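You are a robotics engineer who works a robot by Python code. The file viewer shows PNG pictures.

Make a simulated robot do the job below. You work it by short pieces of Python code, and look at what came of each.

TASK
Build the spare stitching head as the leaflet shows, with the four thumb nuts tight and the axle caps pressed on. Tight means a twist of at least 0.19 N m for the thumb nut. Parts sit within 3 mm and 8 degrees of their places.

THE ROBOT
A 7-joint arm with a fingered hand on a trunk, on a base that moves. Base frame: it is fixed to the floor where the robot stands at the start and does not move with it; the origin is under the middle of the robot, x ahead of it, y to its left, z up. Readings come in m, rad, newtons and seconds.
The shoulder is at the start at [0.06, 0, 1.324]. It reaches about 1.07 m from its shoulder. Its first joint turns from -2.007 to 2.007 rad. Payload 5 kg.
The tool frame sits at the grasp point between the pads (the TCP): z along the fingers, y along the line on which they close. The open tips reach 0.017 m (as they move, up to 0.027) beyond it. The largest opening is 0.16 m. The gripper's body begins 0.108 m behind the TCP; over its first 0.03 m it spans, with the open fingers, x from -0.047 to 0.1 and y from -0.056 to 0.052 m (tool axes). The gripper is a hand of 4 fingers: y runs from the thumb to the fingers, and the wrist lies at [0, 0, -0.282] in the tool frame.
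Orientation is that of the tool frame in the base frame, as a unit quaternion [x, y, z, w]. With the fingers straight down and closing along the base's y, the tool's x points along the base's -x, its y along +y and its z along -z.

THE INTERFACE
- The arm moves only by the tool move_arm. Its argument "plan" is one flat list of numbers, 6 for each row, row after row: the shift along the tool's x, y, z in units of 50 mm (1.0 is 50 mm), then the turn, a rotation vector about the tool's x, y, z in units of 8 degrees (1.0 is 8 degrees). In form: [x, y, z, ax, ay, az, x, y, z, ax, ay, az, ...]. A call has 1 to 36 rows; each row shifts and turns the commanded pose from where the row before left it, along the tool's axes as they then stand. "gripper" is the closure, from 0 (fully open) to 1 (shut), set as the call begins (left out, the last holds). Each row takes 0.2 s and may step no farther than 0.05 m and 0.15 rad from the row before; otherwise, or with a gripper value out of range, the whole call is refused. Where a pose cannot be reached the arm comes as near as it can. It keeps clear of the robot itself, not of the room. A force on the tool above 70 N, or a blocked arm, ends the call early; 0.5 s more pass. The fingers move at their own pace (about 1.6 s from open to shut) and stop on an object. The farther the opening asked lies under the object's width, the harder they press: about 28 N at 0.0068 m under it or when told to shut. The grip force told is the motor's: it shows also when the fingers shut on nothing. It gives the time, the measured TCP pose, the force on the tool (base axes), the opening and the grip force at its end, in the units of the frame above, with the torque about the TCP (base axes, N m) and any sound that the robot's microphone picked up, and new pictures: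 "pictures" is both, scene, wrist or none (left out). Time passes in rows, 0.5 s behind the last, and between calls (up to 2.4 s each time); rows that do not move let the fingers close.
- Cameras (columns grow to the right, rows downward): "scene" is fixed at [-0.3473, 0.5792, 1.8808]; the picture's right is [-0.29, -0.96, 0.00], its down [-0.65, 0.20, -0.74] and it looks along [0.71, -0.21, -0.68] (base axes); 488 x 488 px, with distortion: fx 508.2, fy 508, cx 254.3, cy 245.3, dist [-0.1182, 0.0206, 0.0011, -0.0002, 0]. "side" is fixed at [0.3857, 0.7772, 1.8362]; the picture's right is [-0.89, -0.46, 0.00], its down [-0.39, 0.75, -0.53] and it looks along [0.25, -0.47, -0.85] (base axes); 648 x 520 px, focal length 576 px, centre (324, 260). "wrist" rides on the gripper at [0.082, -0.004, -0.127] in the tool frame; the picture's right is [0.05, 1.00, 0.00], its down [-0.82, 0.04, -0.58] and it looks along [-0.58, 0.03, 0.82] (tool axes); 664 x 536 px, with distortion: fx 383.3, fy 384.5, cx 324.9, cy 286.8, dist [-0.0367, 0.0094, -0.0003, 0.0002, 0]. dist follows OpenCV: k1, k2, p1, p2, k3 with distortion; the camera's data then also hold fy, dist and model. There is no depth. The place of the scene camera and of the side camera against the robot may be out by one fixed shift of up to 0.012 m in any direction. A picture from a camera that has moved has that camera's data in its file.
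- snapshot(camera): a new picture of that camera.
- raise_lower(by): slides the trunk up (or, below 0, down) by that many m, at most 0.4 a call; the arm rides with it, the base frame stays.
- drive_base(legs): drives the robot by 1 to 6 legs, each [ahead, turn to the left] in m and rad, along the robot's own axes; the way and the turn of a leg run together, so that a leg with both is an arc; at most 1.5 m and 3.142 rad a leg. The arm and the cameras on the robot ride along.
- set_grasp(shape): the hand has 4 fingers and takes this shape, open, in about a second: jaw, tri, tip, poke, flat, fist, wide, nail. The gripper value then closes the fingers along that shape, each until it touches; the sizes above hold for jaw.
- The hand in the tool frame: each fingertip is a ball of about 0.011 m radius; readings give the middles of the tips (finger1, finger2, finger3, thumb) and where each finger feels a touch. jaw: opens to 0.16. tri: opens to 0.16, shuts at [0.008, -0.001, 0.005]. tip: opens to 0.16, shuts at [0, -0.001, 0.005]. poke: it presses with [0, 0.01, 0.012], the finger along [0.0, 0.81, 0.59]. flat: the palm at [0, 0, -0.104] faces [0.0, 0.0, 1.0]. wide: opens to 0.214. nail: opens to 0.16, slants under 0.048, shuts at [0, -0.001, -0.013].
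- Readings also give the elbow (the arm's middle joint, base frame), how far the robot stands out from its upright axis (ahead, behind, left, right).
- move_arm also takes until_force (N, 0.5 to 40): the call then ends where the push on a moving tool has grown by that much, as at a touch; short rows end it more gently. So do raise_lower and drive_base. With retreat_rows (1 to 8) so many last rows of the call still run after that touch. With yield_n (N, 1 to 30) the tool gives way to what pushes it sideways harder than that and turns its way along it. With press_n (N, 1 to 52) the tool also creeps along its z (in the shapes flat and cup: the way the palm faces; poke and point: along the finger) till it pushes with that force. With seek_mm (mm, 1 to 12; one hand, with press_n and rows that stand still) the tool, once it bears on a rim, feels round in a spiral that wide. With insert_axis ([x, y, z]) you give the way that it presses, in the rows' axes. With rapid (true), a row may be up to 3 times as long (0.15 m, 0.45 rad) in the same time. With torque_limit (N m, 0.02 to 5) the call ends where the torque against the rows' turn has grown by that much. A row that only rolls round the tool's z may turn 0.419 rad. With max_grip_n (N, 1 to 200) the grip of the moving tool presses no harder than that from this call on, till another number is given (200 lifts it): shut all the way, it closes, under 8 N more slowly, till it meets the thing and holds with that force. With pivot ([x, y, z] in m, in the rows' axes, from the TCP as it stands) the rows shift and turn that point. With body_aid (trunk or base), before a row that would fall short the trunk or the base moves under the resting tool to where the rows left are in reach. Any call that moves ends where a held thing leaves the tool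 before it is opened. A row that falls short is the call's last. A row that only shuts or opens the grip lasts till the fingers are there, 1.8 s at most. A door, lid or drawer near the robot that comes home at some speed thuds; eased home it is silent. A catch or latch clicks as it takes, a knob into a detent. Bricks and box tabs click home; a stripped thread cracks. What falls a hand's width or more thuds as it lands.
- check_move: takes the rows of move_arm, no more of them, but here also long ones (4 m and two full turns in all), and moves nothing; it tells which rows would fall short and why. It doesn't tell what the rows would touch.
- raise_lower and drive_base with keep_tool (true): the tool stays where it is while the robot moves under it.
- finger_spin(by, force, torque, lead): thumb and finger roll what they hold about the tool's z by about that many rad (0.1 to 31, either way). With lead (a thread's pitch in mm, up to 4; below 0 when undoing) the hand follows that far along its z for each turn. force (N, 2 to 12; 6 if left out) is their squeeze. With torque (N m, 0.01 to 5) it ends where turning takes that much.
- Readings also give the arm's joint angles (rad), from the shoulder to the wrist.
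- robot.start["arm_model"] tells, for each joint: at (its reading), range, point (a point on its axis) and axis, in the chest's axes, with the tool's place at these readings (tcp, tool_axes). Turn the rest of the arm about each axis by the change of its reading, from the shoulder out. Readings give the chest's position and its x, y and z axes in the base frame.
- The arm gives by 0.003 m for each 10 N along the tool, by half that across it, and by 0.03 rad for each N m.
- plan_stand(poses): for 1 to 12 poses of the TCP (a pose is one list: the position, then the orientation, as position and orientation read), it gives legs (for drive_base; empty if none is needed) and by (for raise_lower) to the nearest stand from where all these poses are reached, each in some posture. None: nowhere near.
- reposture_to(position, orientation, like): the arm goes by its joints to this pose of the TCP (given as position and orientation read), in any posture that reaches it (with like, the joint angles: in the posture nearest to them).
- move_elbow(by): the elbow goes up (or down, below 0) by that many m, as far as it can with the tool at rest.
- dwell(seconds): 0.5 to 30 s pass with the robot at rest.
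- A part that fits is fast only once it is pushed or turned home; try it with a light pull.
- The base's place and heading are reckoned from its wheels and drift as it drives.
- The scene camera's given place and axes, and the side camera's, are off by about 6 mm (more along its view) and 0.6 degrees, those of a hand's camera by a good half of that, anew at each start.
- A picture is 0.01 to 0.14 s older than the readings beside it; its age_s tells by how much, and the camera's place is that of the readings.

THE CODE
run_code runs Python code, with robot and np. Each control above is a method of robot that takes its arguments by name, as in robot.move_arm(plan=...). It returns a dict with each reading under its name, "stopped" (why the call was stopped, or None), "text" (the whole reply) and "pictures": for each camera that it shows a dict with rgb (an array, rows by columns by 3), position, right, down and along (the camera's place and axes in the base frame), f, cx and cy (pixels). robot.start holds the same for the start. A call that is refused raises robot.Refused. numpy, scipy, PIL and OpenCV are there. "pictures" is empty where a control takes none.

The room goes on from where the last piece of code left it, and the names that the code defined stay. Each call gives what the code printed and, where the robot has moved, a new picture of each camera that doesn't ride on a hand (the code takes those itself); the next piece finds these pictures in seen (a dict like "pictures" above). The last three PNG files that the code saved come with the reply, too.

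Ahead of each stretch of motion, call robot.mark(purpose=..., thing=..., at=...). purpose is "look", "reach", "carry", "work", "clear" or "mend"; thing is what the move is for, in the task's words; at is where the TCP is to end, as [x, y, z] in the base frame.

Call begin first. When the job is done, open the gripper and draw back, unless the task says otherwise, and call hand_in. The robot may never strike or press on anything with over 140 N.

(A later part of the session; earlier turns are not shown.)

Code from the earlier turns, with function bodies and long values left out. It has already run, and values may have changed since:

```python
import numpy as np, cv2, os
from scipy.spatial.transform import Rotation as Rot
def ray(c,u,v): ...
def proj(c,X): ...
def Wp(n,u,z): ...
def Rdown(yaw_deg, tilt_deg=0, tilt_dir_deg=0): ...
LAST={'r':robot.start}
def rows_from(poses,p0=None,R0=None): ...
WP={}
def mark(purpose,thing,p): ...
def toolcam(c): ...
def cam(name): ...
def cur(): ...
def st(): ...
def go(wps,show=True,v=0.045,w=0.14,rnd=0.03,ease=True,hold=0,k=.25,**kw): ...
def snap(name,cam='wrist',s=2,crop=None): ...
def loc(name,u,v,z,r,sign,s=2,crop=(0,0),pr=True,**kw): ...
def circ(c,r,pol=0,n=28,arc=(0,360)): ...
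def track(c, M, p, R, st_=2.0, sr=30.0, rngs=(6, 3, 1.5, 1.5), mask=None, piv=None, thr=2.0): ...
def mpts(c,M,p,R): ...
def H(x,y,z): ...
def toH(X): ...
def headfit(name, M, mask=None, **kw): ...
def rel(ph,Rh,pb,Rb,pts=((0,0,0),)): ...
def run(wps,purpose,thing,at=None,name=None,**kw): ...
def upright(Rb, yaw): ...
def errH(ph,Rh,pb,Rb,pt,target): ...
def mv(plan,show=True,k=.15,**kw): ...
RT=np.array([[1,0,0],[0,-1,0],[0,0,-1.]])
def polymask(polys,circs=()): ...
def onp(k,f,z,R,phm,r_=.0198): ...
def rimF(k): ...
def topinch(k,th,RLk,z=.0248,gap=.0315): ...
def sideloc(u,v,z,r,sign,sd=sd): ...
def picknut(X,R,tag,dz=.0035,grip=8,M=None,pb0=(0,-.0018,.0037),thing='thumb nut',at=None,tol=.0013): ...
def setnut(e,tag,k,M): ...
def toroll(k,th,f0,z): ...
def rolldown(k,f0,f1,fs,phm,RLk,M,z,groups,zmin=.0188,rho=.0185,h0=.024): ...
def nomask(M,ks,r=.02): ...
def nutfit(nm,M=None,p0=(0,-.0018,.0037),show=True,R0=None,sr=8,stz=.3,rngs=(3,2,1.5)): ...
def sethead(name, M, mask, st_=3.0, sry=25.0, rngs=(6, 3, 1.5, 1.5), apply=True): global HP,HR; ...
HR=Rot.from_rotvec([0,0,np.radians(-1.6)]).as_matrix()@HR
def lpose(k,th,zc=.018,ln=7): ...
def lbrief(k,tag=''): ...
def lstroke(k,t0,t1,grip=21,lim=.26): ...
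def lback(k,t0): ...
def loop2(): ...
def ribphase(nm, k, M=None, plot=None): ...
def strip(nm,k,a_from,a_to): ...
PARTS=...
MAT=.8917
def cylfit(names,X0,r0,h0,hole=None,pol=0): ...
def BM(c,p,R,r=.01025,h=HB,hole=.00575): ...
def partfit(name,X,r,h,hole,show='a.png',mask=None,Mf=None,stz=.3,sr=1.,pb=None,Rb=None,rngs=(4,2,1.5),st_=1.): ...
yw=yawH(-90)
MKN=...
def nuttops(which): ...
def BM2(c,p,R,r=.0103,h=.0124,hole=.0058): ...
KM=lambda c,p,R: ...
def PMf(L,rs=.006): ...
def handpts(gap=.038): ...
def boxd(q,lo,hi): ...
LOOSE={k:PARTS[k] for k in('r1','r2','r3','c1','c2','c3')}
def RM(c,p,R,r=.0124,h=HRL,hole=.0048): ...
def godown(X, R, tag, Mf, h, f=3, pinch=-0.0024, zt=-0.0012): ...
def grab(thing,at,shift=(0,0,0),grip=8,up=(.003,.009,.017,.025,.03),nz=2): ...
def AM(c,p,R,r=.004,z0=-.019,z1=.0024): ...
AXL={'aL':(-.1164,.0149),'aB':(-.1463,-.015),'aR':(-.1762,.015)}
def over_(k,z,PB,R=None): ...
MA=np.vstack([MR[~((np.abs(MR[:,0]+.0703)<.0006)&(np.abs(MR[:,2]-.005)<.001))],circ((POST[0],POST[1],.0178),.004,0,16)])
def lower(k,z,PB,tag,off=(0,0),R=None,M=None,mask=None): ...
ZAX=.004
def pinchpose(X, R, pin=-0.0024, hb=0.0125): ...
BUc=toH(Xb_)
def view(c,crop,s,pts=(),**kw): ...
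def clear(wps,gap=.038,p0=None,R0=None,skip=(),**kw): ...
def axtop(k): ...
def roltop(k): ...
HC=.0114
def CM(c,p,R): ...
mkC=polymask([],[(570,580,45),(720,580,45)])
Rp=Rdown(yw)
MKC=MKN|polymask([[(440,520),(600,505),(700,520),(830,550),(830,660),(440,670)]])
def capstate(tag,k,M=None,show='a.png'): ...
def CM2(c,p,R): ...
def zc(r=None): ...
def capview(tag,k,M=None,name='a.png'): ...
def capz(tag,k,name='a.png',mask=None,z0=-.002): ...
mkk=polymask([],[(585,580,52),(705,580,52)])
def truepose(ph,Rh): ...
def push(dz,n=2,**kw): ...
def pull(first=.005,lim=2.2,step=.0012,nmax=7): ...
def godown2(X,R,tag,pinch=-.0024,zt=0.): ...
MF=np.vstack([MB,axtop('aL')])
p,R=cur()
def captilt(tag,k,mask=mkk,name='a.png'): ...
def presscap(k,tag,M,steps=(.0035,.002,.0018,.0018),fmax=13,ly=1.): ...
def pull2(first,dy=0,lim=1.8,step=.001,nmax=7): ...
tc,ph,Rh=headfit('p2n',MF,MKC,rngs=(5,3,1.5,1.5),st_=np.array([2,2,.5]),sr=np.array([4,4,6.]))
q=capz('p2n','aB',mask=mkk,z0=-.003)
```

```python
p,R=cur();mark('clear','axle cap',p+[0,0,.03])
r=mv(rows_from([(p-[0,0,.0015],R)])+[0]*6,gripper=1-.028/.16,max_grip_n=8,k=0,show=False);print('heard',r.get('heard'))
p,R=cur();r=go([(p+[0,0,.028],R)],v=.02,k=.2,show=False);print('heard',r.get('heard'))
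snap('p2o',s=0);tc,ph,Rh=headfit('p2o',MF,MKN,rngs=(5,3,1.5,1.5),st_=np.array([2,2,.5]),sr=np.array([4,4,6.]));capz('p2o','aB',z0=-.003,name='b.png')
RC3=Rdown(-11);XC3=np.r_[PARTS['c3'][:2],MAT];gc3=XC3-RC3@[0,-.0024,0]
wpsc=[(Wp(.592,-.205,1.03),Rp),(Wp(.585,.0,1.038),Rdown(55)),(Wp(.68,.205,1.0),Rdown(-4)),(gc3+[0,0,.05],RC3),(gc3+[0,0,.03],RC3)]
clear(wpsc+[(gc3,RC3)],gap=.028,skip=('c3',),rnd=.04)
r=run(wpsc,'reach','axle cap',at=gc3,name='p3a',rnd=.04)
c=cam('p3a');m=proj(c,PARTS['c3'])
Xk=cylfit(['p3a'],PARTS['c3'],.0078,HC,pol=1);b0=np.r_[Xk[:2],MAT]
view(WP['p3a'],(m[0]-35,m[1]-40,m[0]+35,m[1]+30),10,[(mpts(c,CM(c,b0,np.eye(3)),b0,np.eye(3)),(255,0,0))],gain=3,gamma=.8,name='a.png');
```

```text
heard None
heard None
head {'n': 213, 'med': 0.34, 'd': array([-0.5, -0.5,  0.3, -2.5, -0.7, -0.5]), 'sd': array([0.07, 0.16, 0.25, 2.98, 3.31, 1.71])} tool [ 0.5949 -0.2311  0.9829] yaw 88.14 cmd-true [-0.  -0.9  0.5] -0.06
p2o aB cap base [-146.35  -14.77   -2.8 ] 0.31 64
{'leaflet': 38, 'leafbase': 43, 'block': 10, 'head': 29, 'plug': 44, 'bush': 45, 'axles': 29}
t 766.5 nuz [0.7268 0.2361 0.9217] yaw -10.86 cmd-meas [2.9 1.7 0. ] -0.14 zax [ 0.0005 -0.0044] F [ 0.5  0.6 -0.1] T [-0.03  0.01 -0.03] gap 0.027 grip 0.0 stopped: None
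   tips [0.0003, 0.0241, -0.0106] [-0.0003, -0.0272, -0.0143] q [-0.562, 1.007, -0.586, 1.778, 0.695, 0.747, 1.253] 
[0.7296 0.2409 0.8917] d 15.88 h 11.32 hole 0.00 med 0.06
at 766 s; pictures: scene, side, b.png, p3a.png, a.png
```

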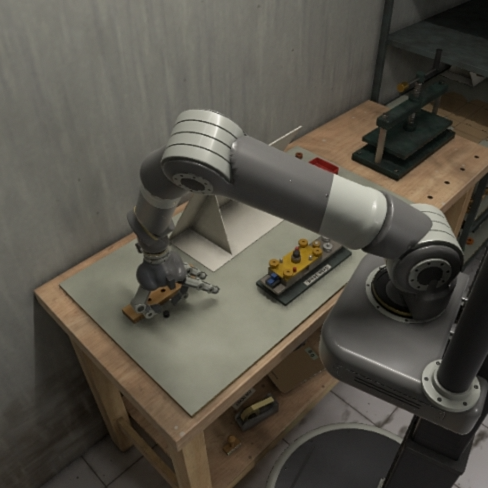

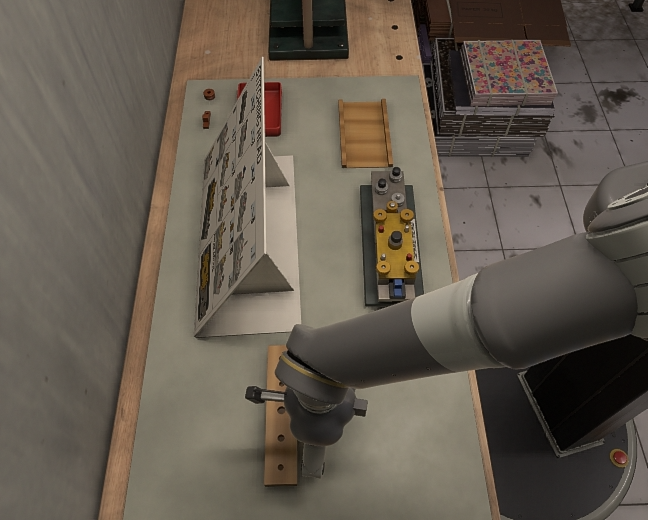

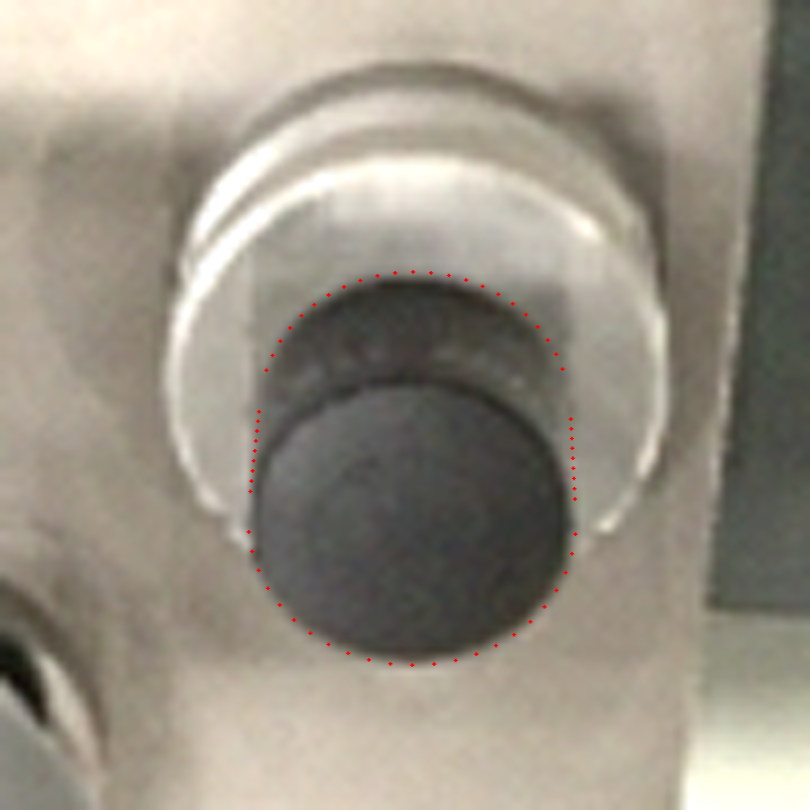

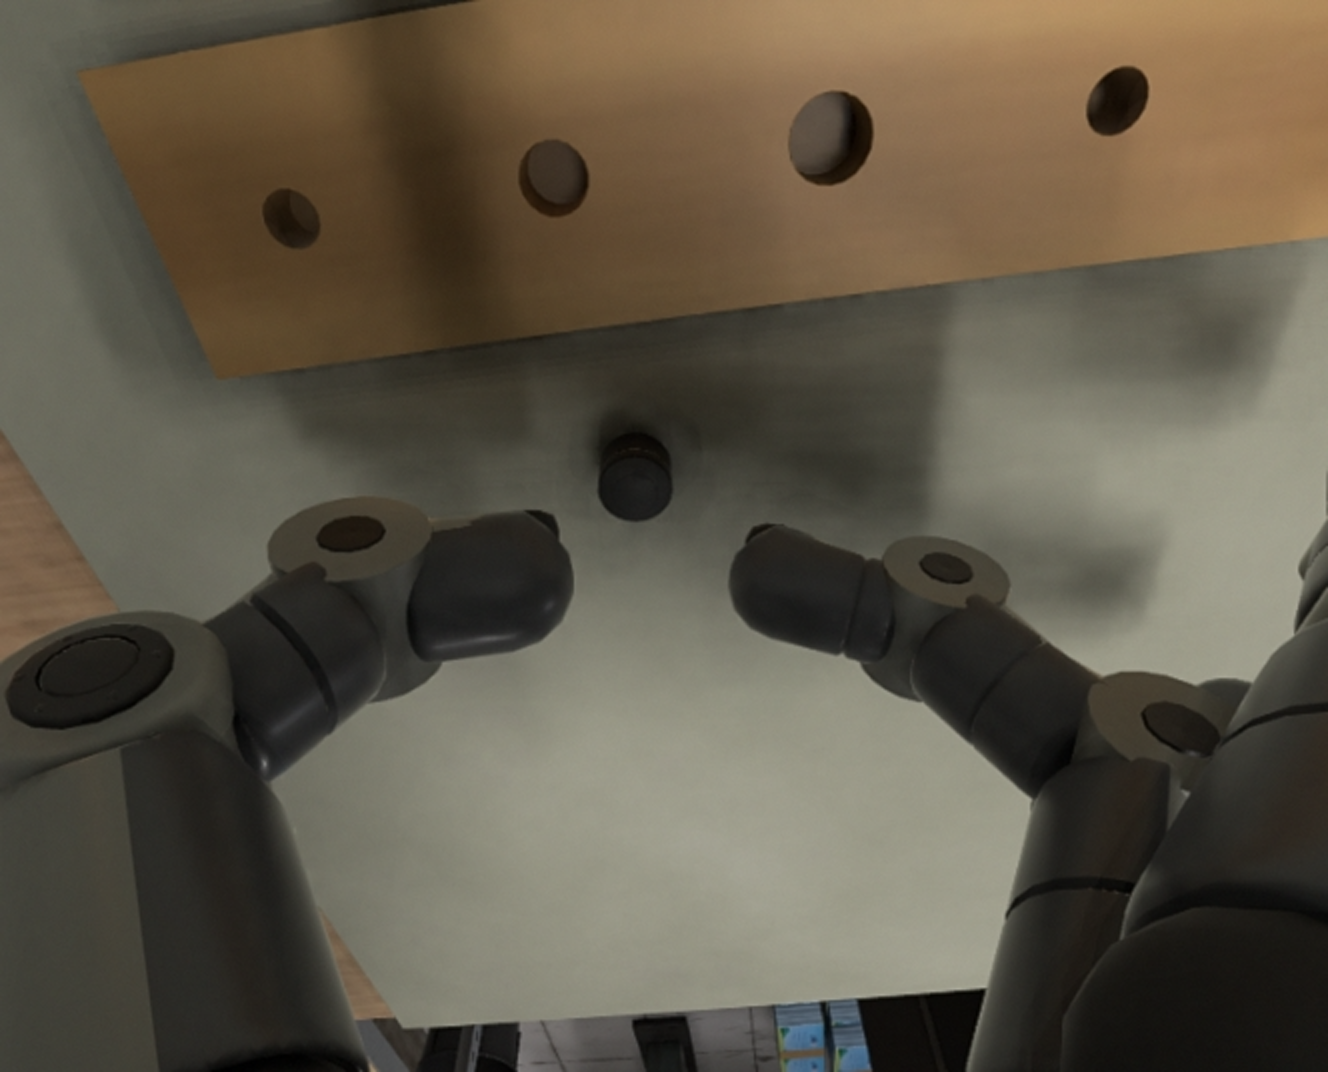

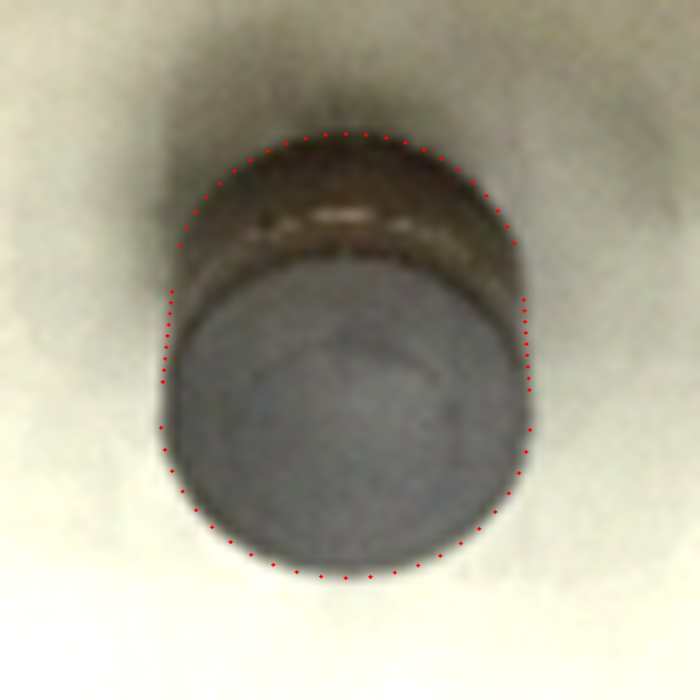

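```python
pb,Rb=godown2(b0,RC3,'p3b',zt=-.0003)
```

```text
t 768.5 nuz [0.7296 0.2384 0.893 ] yaw -10.86 cmd-meas [-0.4  0.2 -1.6] -0.14 zax [ 0.0005 -0.0044] F [ 0.2 -0.4 -0.3] T [-0.02 -0.03  0.  ] gap 0.027 grip 0.0 stopped: None
   tips [0.0003, 0.0241, -0.0106] [-0.0003, -0.0272, -0.0143] q [-0.534, 1.066, -0.55, 1.747, 0.74, 0.705, 1.243] 
p3b base in tool [ 0.21 -2.26  0.53] axis [0.2 0.1] 0.2 63
at 769 s; pictures: scene, side, a.png
```

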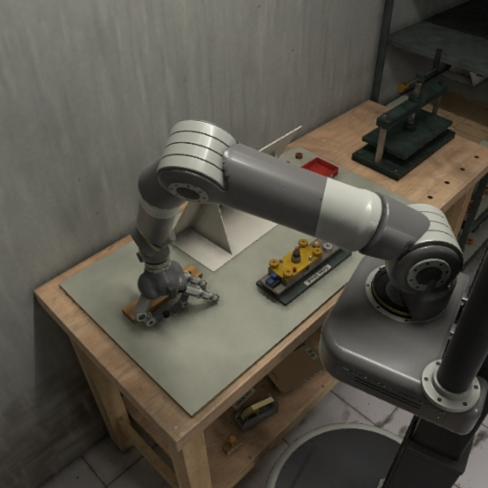

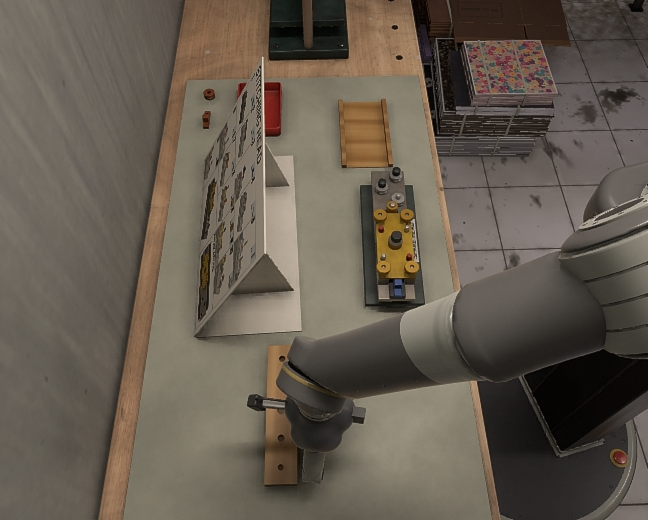

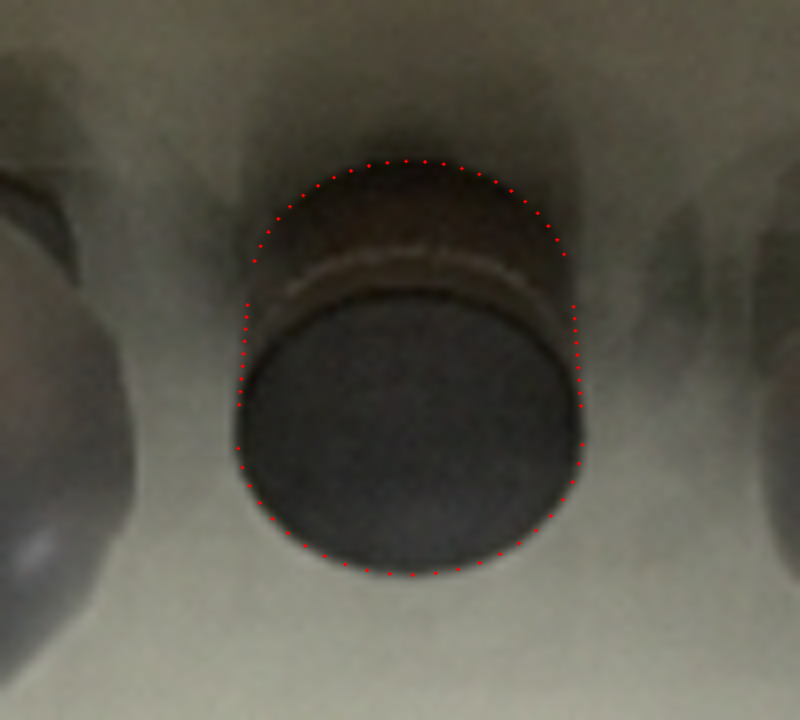

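```python
r=grab('axle cap',H(*AXL['aL'],-.003),nz=2)
snap('p3c',s=0)
pb,Rb=partfit('p3c',None,0,HC,0,pb=np.array([0,-.0025,.0004]),Rb=RT,sr=np.array([60,60,.01]),stz=.6,Mf=CM2,mask=mkC)
```

```text
gap 0.0118 grip 8.3 F [1.0, -3.3, 6.1]
t 771.8 nuz [0.7294 0.2391 0.9219] yaw -10.97 cmd-meas [-0.2 -0.6 -0.2] -0.00 zax [0.0007 0.0019] F [-0.7  0.2 -0.5] T [-0.01  0.02  0.01] gap 0.0115 grip 7.9 stopped: None
   tips [0.0001, 0.0148, -0.0128] [-0.0004, -0.0205, -0.0138] q [-0.557, 1.005, -0.579, 1.777, 0.698, 0.744, 1.251] {'touch': [None, [0.0011, 0.0062, -0.0126], None, [0.0002, -0.0101, -0.0123]]}
p3c base in tool [ 0.12 -1.78 -0.03] axis [ 1.  -1.8] 0.1 46
at 772 s; pictures: scene, side, a.png
```

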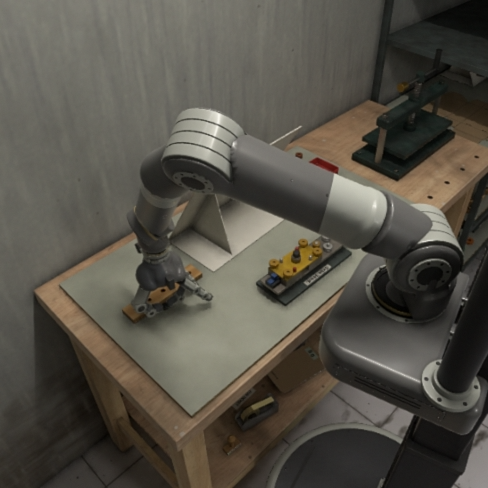

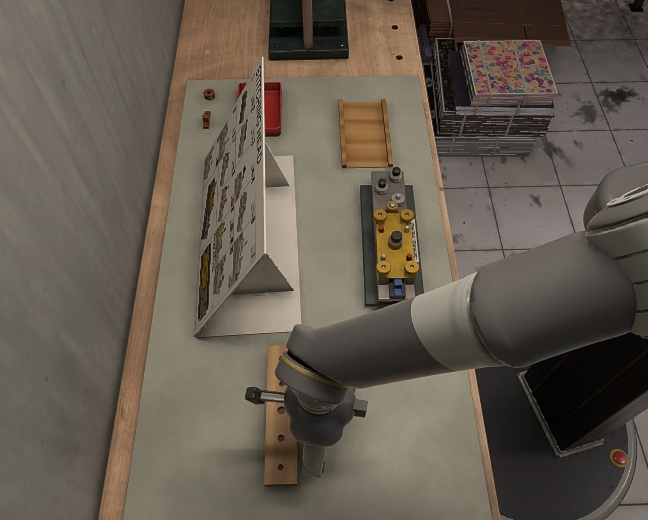

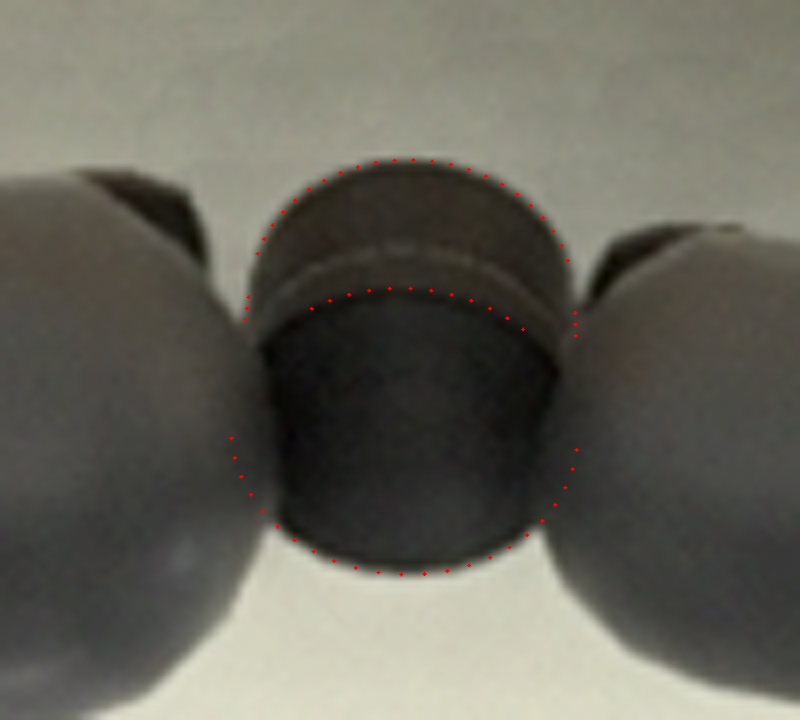

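```python
PBc=pb.copy();LOOSE.pop('c3',None)
RBc=Rot.from_rotvec([np.radians(-1.3),0,0]).as_matrix()@RT;print(np.degrees(RBc[:2,2]))
if RBc[1,2]>0: RBc=Rot.from_rotvec([np.radians(1.3),0,0]).as_matrix()@RT;print(np.degrees(RBc[:2,2]))
Rc=upright(RBc,yw)
tp=over_('aL',.03,PBc,Rc);p,R=cur()
wps=[(p+[0,0,.035],R),(Wp(.675,.2,1.015),Rdown(-3)),(Wp(.575,0,1.04),Rdown(55)),(tp+Wp(0,.025,.045),Rc),(tp+[0,0,.012],Rc),(tp,Rc)]
clear(wps,gap=.012,rnd=.04)
r=run(wps,'carry','axle cap',at=over_('aL',-.003,PBc,Rc),name='p3d',rnd=.04)
MG=np.vstack([MA[~((MA[:,2]<-.015)&(MA[:,0]<-.165))],circ(BUc,.0103,0,24,(80,280)),circ(BUc,.0058,0,16)])
tc,ph,Rh=headfit('p3d',np.vstack([MG,axtop('aL')]),MKC,rngs=(6,3,1.5,1.5),st_=2.,sr=np.array([4,4,6.]))
pb,Rb=partfit('p3d',None,0,HC,0,pb=PBc,Rb=RBc,sr=np.array([30,30,.01]),stz=.3,Mf=CM2,mask=mkC,show=None)
rel(ph,Rh,pb,Rb);print(r['finger_gap'])
view(WP['p3d'],(240,40,500,380),3,[(mpts(tc,np.vstack([MG,axtop('aL')]),ph,Rh),(255,0,0))],gain=1.8,gamma=.8,name='a.png');
```

```text
[ 0.     -1.2999]
{'leaflet': 48, 'block': 19, 'head': 34, 'plug': 43, 'bush': 21, 'axles': 22}
t 775.7 nuz [ 0.5648 -0.1994  0.9829] yaw 87.57 cmd-meas [ 0.2 -0.8  0.4] 0.53 zax [-0.0235  0.0053] F [-0.2  0.7 -0.1] T [ 0.01 -0.    0.04] gap 0.0114 grip 8.4 stopped: None
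   tips [0.0001, 0.0148, -0.0128] [-0.0004, -0.0205, -0.0138] q [0.66, 0.632, -0.241, 2.159, 0.215, 0.471, -1.0] {'touch': [None, [0.0013, 0.0061, -0.0123], None, [0.0003, -0.0096, -0.0118]]}
head {'n': 199, 'med': 0.38, 'd': array([-0.2, -0.3, -0.6,  1. , -1.1,  0.7]), 'sd': array([0.13, 0.13, 0.39, 2.61, 3.64, 1.98])} tool [ 0.5641 -0.1989  0.9816] yaw 87.81 cmd-true [ 0.9 -1.1  1.6] 0.16
p3d base in tool [ 0.31 -1.76 -0.08] axis [ 0.8 -1.6] 0.08 46
in head: rot [-0.23  0.52 -0.27] [array([-114.95,   15.85,   28.35])]
0.0114
at 776 s; pictures: scene, side, p3d.png, a.png
```

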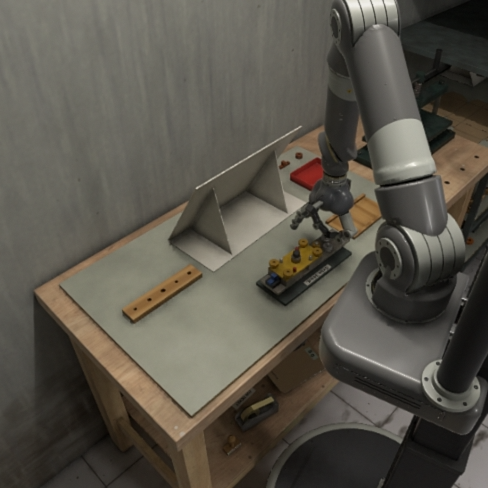

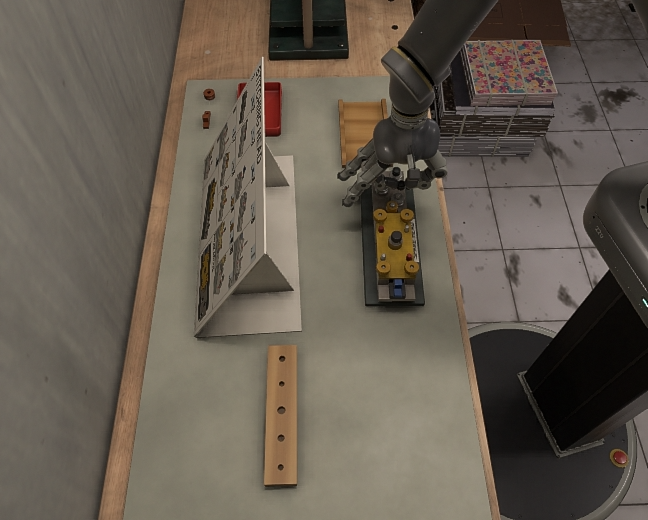

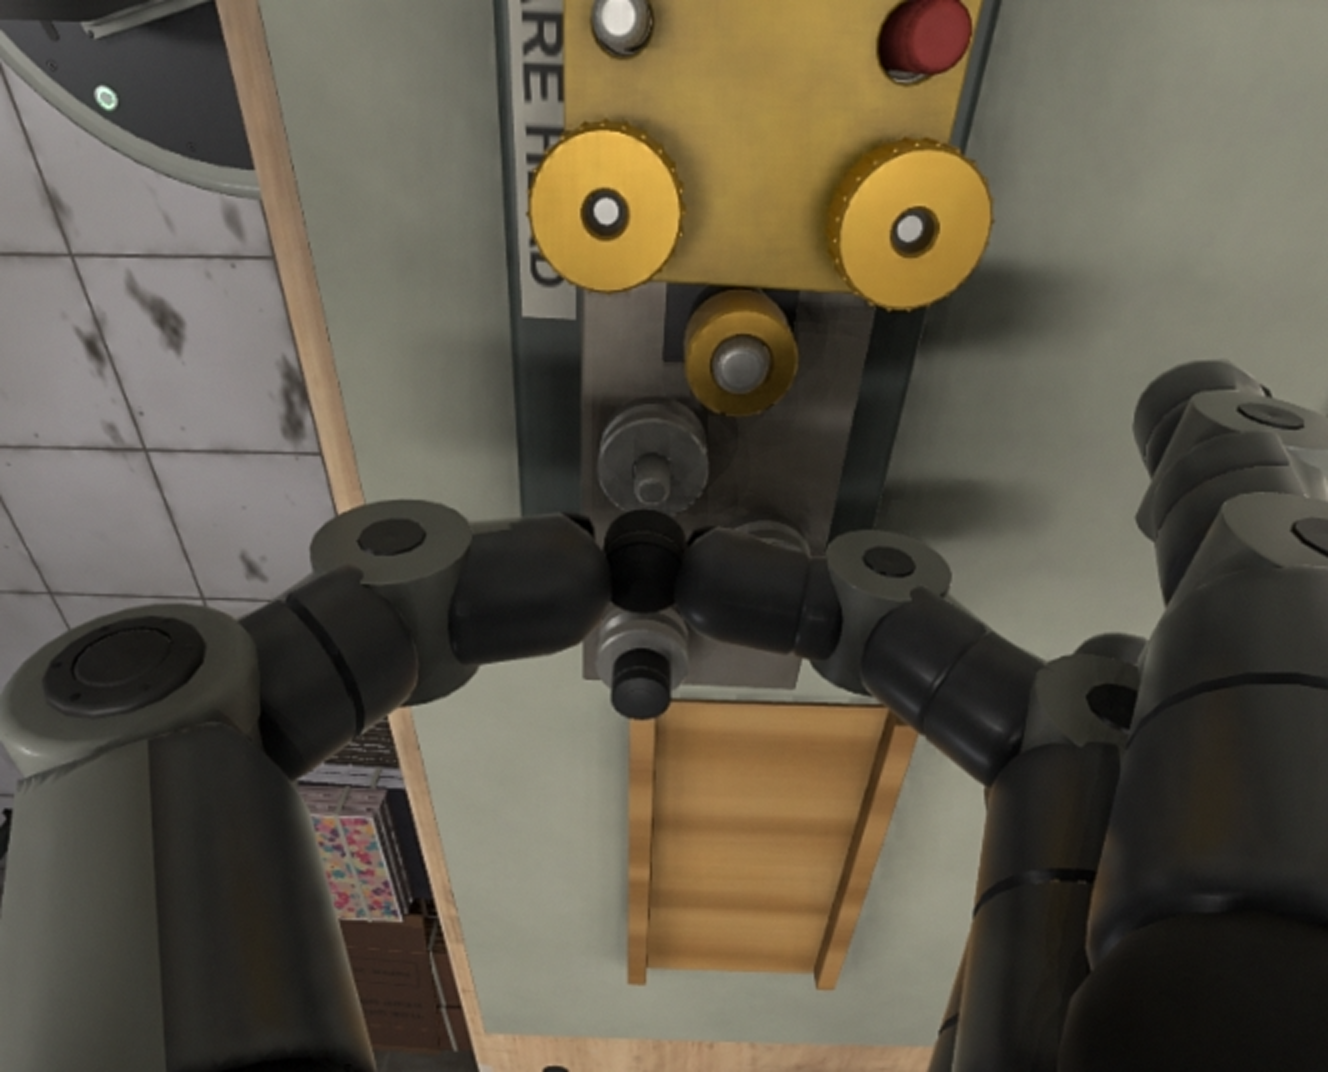

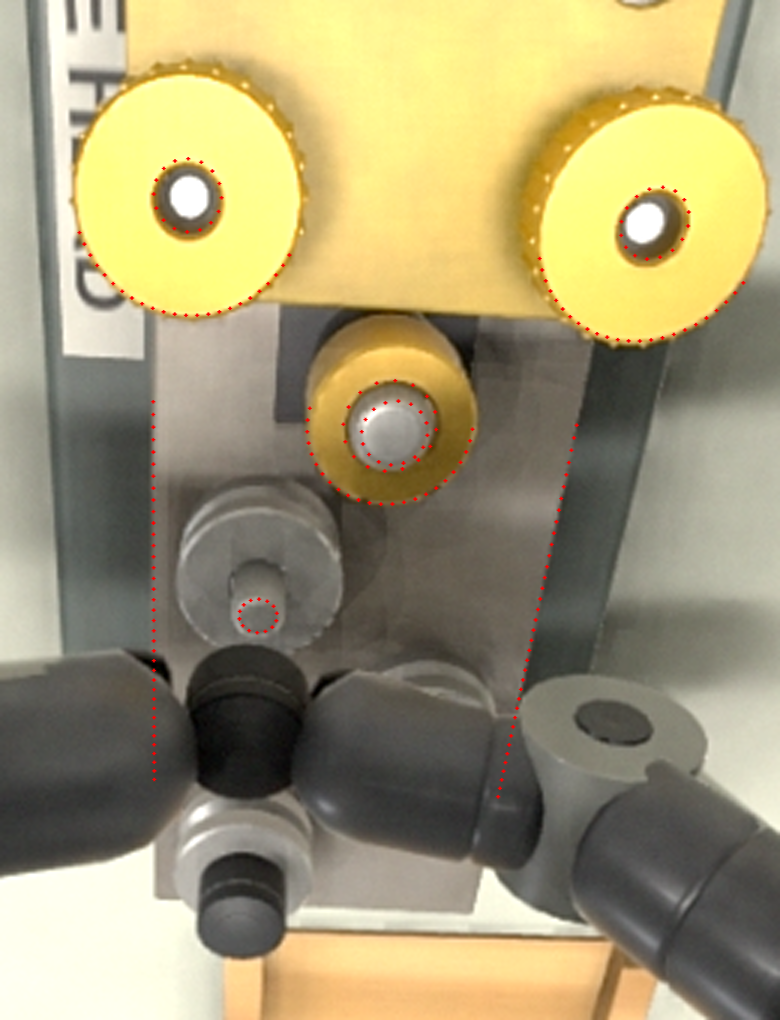

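```python
PBc=pb.copy()
Xa=loc('p3d',651,489,H(0,0,ZAX)[2],.0028,0,pr=False);print('aL',toH(Xa)*1000)
tc,ph,Rh=lower('aL',.0075,PBc,'p3e',off=(.0002,-.001),R=Rc,M=MG,mask=MKC)
pb,Rb=partfit('p3e',None,0,HC,0,pb=PBc,Rb=RBc,sr=np.array([30,30,.01]),stz=.3,Mf=CM2,mask=mkC,show=None)
rel(ph,Rh,pb,Rb);print('err',errH(ph,Rh,pb,Rb,(0,0,0),(*AXL['aL'],ZAX))*1000)
view(WP['p3e'],(275,215,365,325),8,[(mpts(tc,circ((*AXL['aL'],-.005),.0121,0,24,(-90,90)),ph,Rh),(0,255,0)),(mpts(tc,CM2(tc,pb,Rb),pb,Rb),(255,0,0))],gain=2.5,gamma=.8,name='a.png');
```

```text
aL [-116.3706   15.1609    4.    ]
t 777.6 nuz [ 0.5643 -0.2007  0.9591] yaw 88.08 cmd-meas [ 0.9 -0.6  1.7] 0.02 zax [-0.0235  0.0051] F [-0.5  0.5 -0.7] T [-0.01 -0.02  0.02] gap 0.0114 grip 7.7 stopped: None
   tips [0.0001, 0.0148, -0.0128] [-0.0004, -0.0205, -0.0138] q [0.689, 0.688, -0.208, 2.143, 0.241, 0.419, -1.011] {'touch': [None, [0.0014, 0.0052, -0.0117], None, [0.0, -0.0091, -0.0117]]}
head {'n': 176, 'med': 0.42, 'd': array([ 0.7, -0.5, -0.7,  1.6, -0.7,  1.3]), 'sd': array([0.11, 0.11, 0.31, 2.46, 3.32, 1.74])} tool [ 0.5643 -0.2004  0.9583] yaw 88.37 cmd-true [ 0.8 -0.9  2.2] -0.27
p3e base in tool [ 0.34 -1.77 -0.15] axis [ 1.  -1.8] 0.07 46
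in head: rot [-0.52  0.73  0.29] [array([-116.43,   15.56,    5.16])]
err [ 0.0296 -0.6555 -1.1582]
at 778 s; pictures: scene, side, a.png
```

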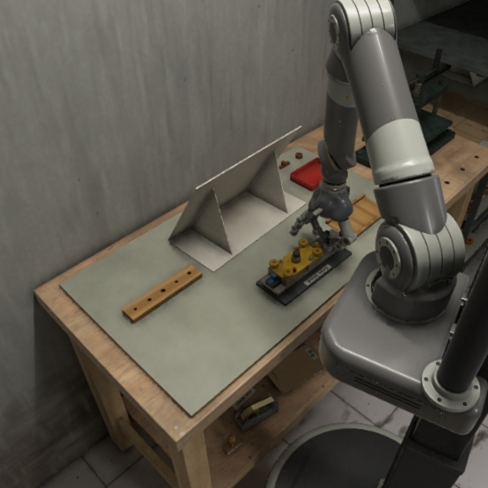

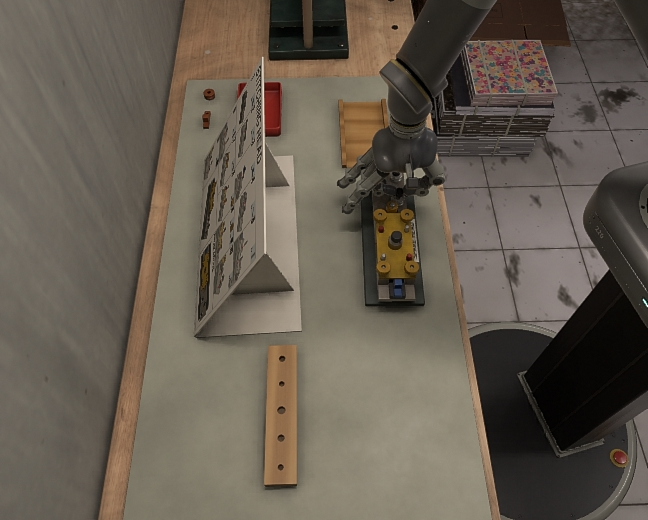

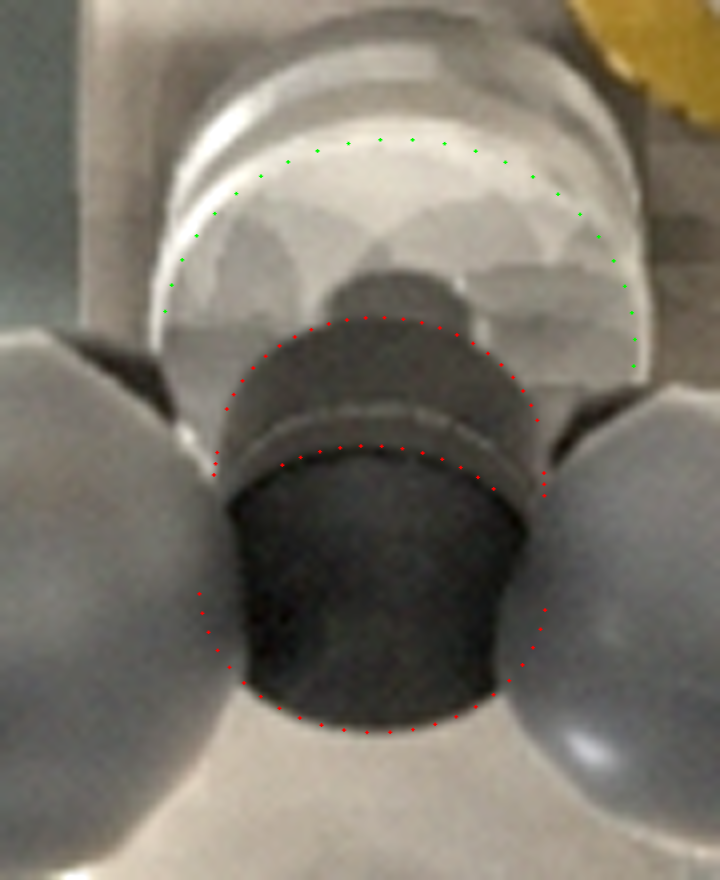

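```python
p,R=cur();p1=p+HR@[.0003,-.0005,0]
r=mv(rows_from([(p1-[0,0,z],R) for z in(.0002,.001,.0022,.0036,.005,.0064,.0076)]),until_force=3.5,k=0,show=False);zc()
snap('p3f',s=0);tc,ph,Rh=headfit('p3f',MG,MKC,rngs=(5,3,1.5,1.5),st_=np.array([2,2,.5]),sr=np.array([4,4,6.]))
q=capz('p3f','aL',mask=mkk,name=None);print('cap base in tool',np.round((ph+Rh@q)*1000,2));captilt('p3f','aL')
```

```text
t 779.6 base [-116.6   15.1    1.7] F [-0.5 -0.9  0.8] T [-0.02 -0.02 -0.01] gap 0.0074 g 7.8 heard None [(-1, 6, -3), (-1, -10, -4)] stopped in row 7: the force on the tool changed by as much a
head {'n': 172, 'med': 0.45, 'd': array([ 0. , -0.7, -0.3, -0.6, -0.1,  1.6]), 'sd': array([0.1 , 0.1 , 0.25, 2.46, 3.26, 1.79])} tool [ 0.5657 -0.2006  0.9542] yaw 88.29 cmd-true [-0.2 -0.4  0.7] -0.20
p3f aL cap base [-116.41   14.86    0.11] 0.15 18
cap base in tool [ 0.48 -2.44  0.81]
p3f base [-116.64   14.84   -0.91] lean x,y [-1.5 -0.2] 0.11 14
at 780 s; pictures: scene, side, a.png
```

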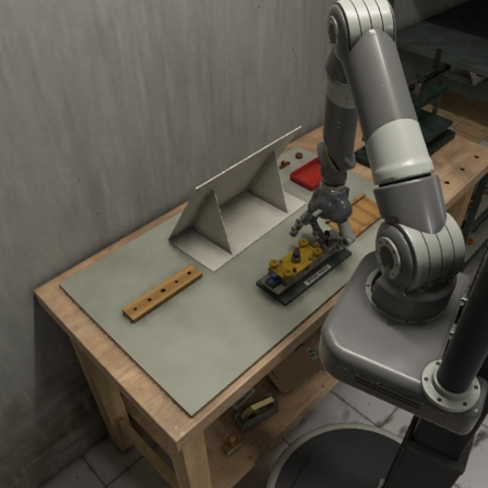

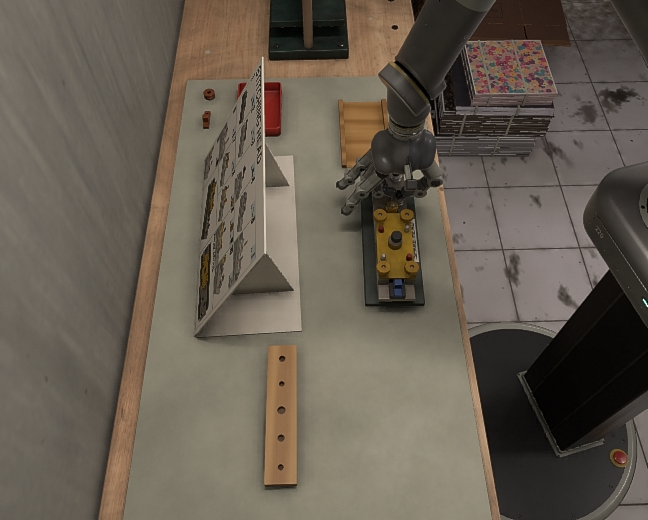

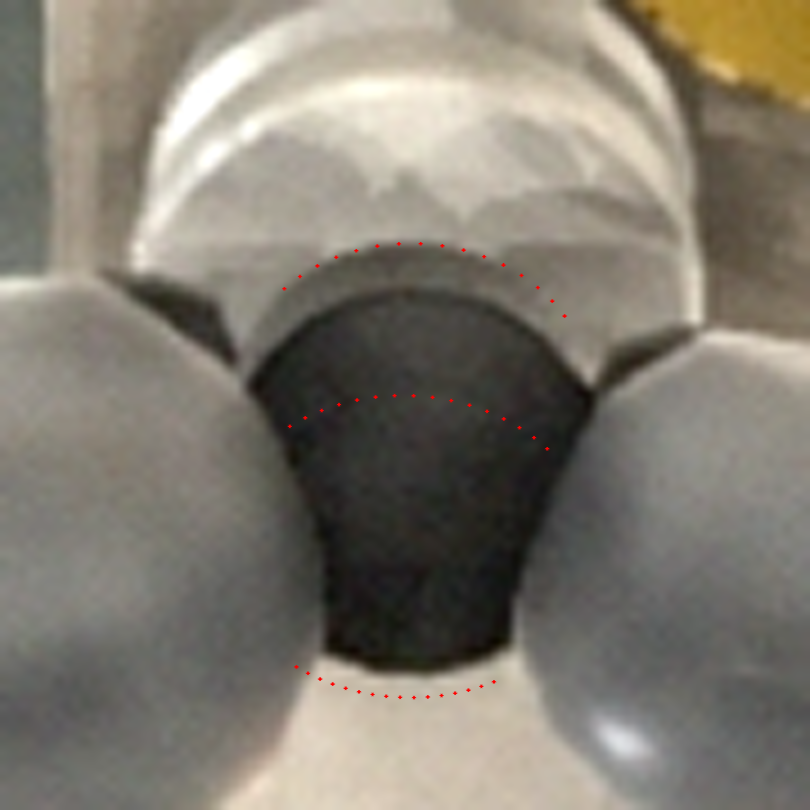

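```python
c=WP['p3f'];tc=toolcam(c);res=[]
mk3=polymask([],[(578,585,50),(712,585,50)])
for zt in(-.0115,-.0095,-.0075):
    # top centre on the ray through the top face's middle
    m=proj(cam('p3f'),H(*AXL['aL'],-.0009+.005));u0,v0=int(m[0]-45)+418/9,int(m[1]-50)+480/9
    o,d=ray(tc,u0,v0);top=o+d*(zt-o[2])/d[2]
    R_=Rot.from_rotvec([0,np.radians(-23),0]).as_matrix()@RT
    if R_[0,2]<0: R_=Rot.from_rotvec([0,np.radians(23),0]).as_matrix()@RT
    p_=top-R_@[0,0,HC]
    for it in range(2):
        M=np.vstack([circ((0,0,0),.0077,1,16,(-45,45)),circ((0,0,HC),.0078,1,18,(-55,55)),circ((0,0,HC),.0078,1,12,(180-28,180+28))])
        if (R_@[1,0,0])[0]<0: M[:,:2]*=-1;M[:,3:5]*=-1;M[:,6:8]*=-1
        p_,R_,i=track(tc,M,p_,R_,st_=np.array([2,1,.2]),sr=np.array([60,150,.01]),rngs=(3,2,1.5),mask=mk3)
    b=Rh.T@(p_-ph);Rw=Rh.T@R_;tip=Rw.T@(np.array([*AXL['aL'],ZAX])-b)
    print('top z in tool',zt,'base in tool',np.round(p_*1000,1),'in head',np.round(b*1000,1),'lean',np.round(np.degrees(np.arcsin(Rw[:2,2])),1),'axle tip in cap',np.round(tip*1000,1),i['med'],i['n'])
    res.append((p_,R_,M))
p_,R_,M=res[1]
view(c,(275,225,365,325),9,[(mpts(tc,M,p_,R_),(255,0,0)),(mpts(tc,axtop('aL'),ph,Rh),(0,255,0))],gain=3,gamma=.8,name='a.png');print(LAST['r']['fingertips'],LAST['r']['touch'])
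```

```text
top z in tool -0.0115 base in tool [ 0.8 -2.6 -1. ] in head [-116.1   15.     2. ] lean [20.6 -1.6] axle tip in cap [-1.  -0.   1.8] 0.1 40
top z in tool -0.0095 base in tool [-0.4 -2.6  1. ] in head [-117.3   15.    -0.1] lean [20.6 -1.7] axle tip in cap [-0.6  0.   4.1] 0.09 40
top z in tool -0.0075 base in tool [-1.6 -2.5  3. ] in head [-118.4   15.    -2.1] lean [20.5 -1.7] axle tip in cap [-0.2  0.1  6.4] 0.09 40
[[0.0303, 0.0994, 0.0029], [-0.0004, 0.0119, -0.0124], [-0.0303, 0.1059, 0.0001], [-0.0007, -0.0188, -0.0141]] [None, [-0.0013, 0.0055, -0.003], None, [-0.001, -0.0099, -0.0035]]
at 780 s; pictures: a.png
```

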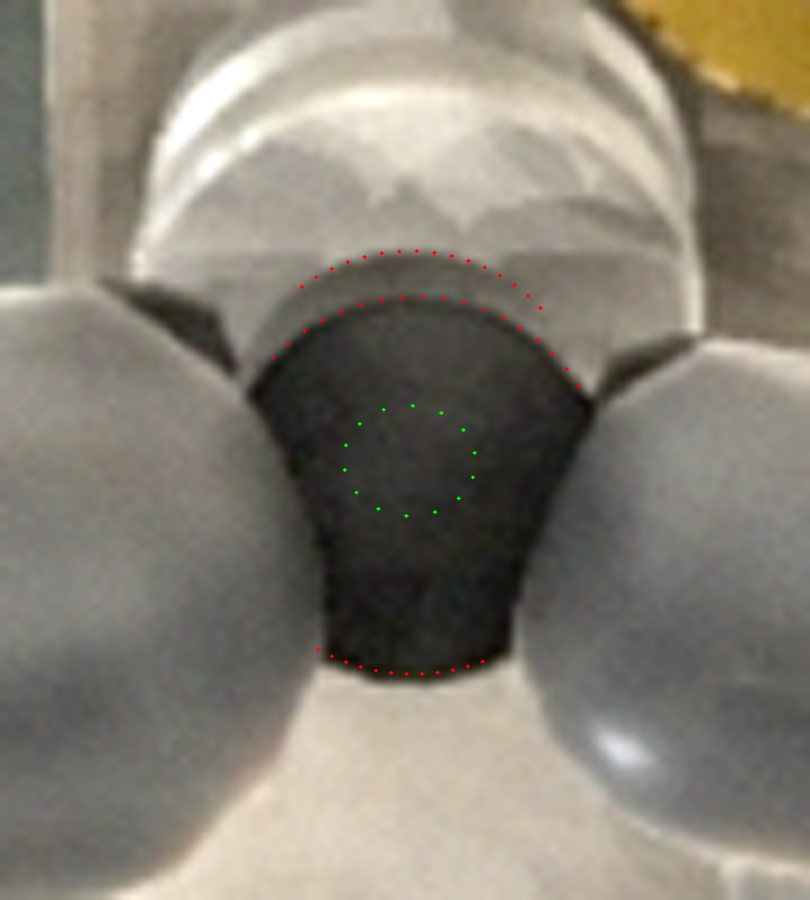

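```python
p,R=cur();mark('mend','axle cap',p)
r=mv([0]*18,gripper=1-.022/.16,k=0,show=False);zc()
snap('p3g',s=0);tc,ph,Rh=headfit('p3g',MG,MKC,rngs=(5,3,1.5,1.5),st_=np.array([2,2,.5]),sr=np.array([4,4,6.]))
q=capz('p3g','aL');print('cap base in tool',np.round((ph+Rh@q)*1000,2))
```

```text
t 781.1 base [-116.3   14.9    1.5] F [ 0.2 -0.3  0.2] T [-0.   -0.02  0.02] gap 0.0221 g 0.1 heard None [] 
head {'n': 174, 'med': 0.38, 'd': array([ 0. , -0.8, -0.5, -0.2,  0.1,  1.8]), 'sd': array([0.11, 0.1 , 0.25, 2.45, 3.25, 1.78])} tool [ 0.566  -0.2004  0.9539] yaw 88.31 cmd-true [-0.5 -0.6  1. ] -0.21
p3g aL cap base [-116.4    14.71   -3.33] 0.72 46
cap base in tool [ 0.32 -2.49  3.88]
at 781 s; pictures: scene, side, a.png
```

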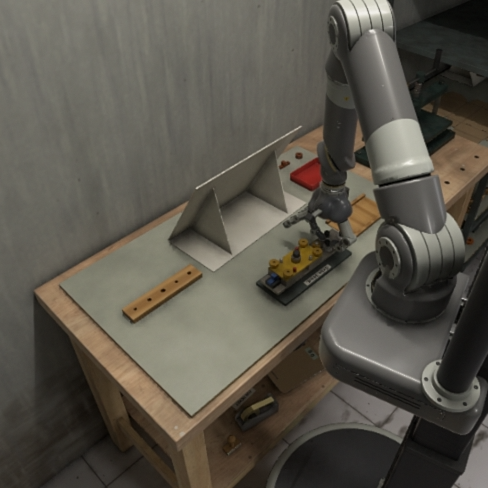

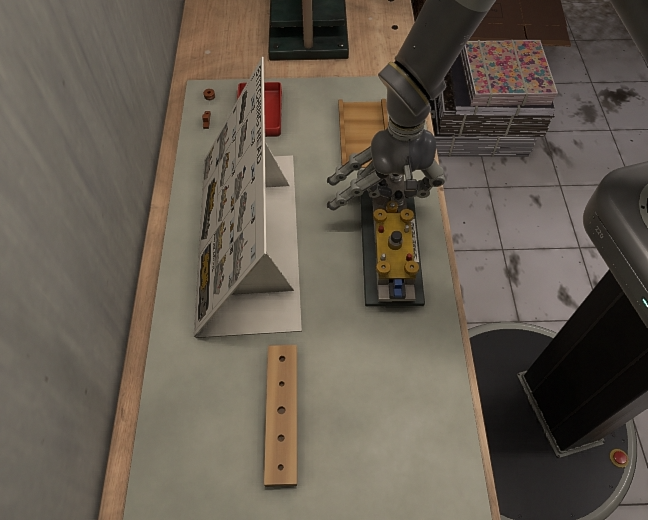

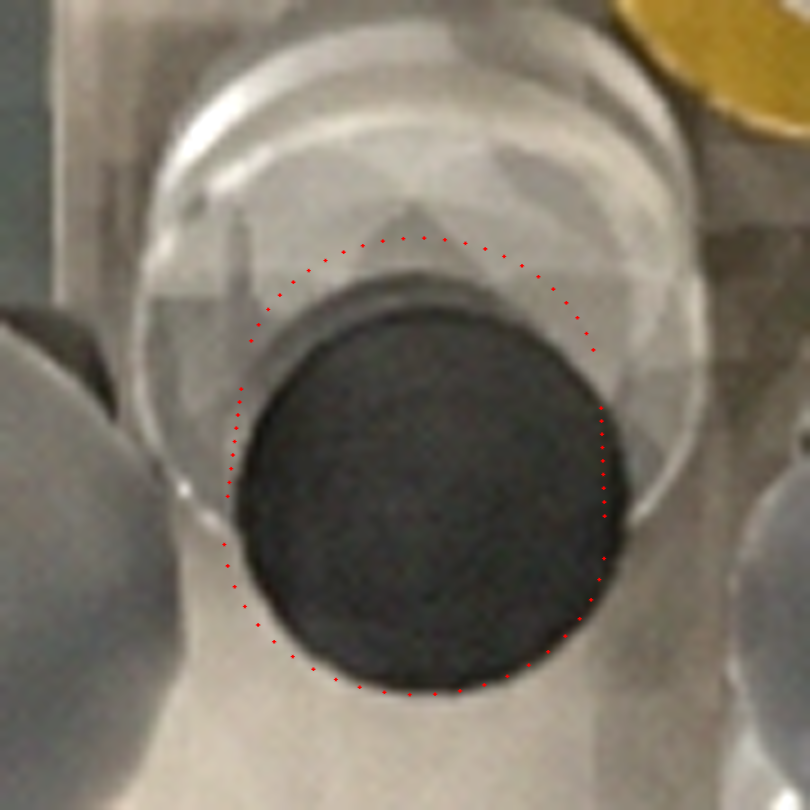

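```python
import inspect
snap('q0',s=0);c=WP['q0']
tc,ph,Rh=headfit('q0',MG,MKN,rngs=(5,3,1.5,1.5),st_=np.array([2,2,.5]),sr=np.array([4,4,6.]))
cw=cam('q0');m=proj(cw,H(*AXL['aL'],0.004));print(m)
view(c,(m[0]-70,m[1]-60,m[0]+70,m[1]+60),7,[],gain=3,gamma=.8,name='a.png')
view(c,(0,0,664,536),1.5,[],gain=1.5,gamma=.8,name='b.png')
s_=robot.snapshot(camera='side')['pictures']['side'];print(s_.keys())
ms=proj(s_,H(*AXL['aL'],0.004));print(ms)
view(s_,(ms[0]-60,ms[1]-50,ms[0]+60,ms[1]+50),8,[],gain=1.5,gamma=.8,name='c.png')
```

```text
head {'n': 176, 'med': 0.37, 'd': array([ 0.1, -0.8, -0.6,  0.1,  0.2,  2. ]), 'sd': array([0.12, 0.09, 0.25, 2.37, 3.21, 1.63])} tool [ 0.566  -0.2004  0.9538] yaw 88.32 cmd-true [-0.5 -0.5  1.1] -0.22
[319.1749 276.667 ]
dict_keys(['position', 'right', 'down', 'along', 'f', 'cx', 'cy', 'age_s', 'rgb'])
[392.5555 199.3763]
at 781 s; pictures: a.png, b.png, c.png
```

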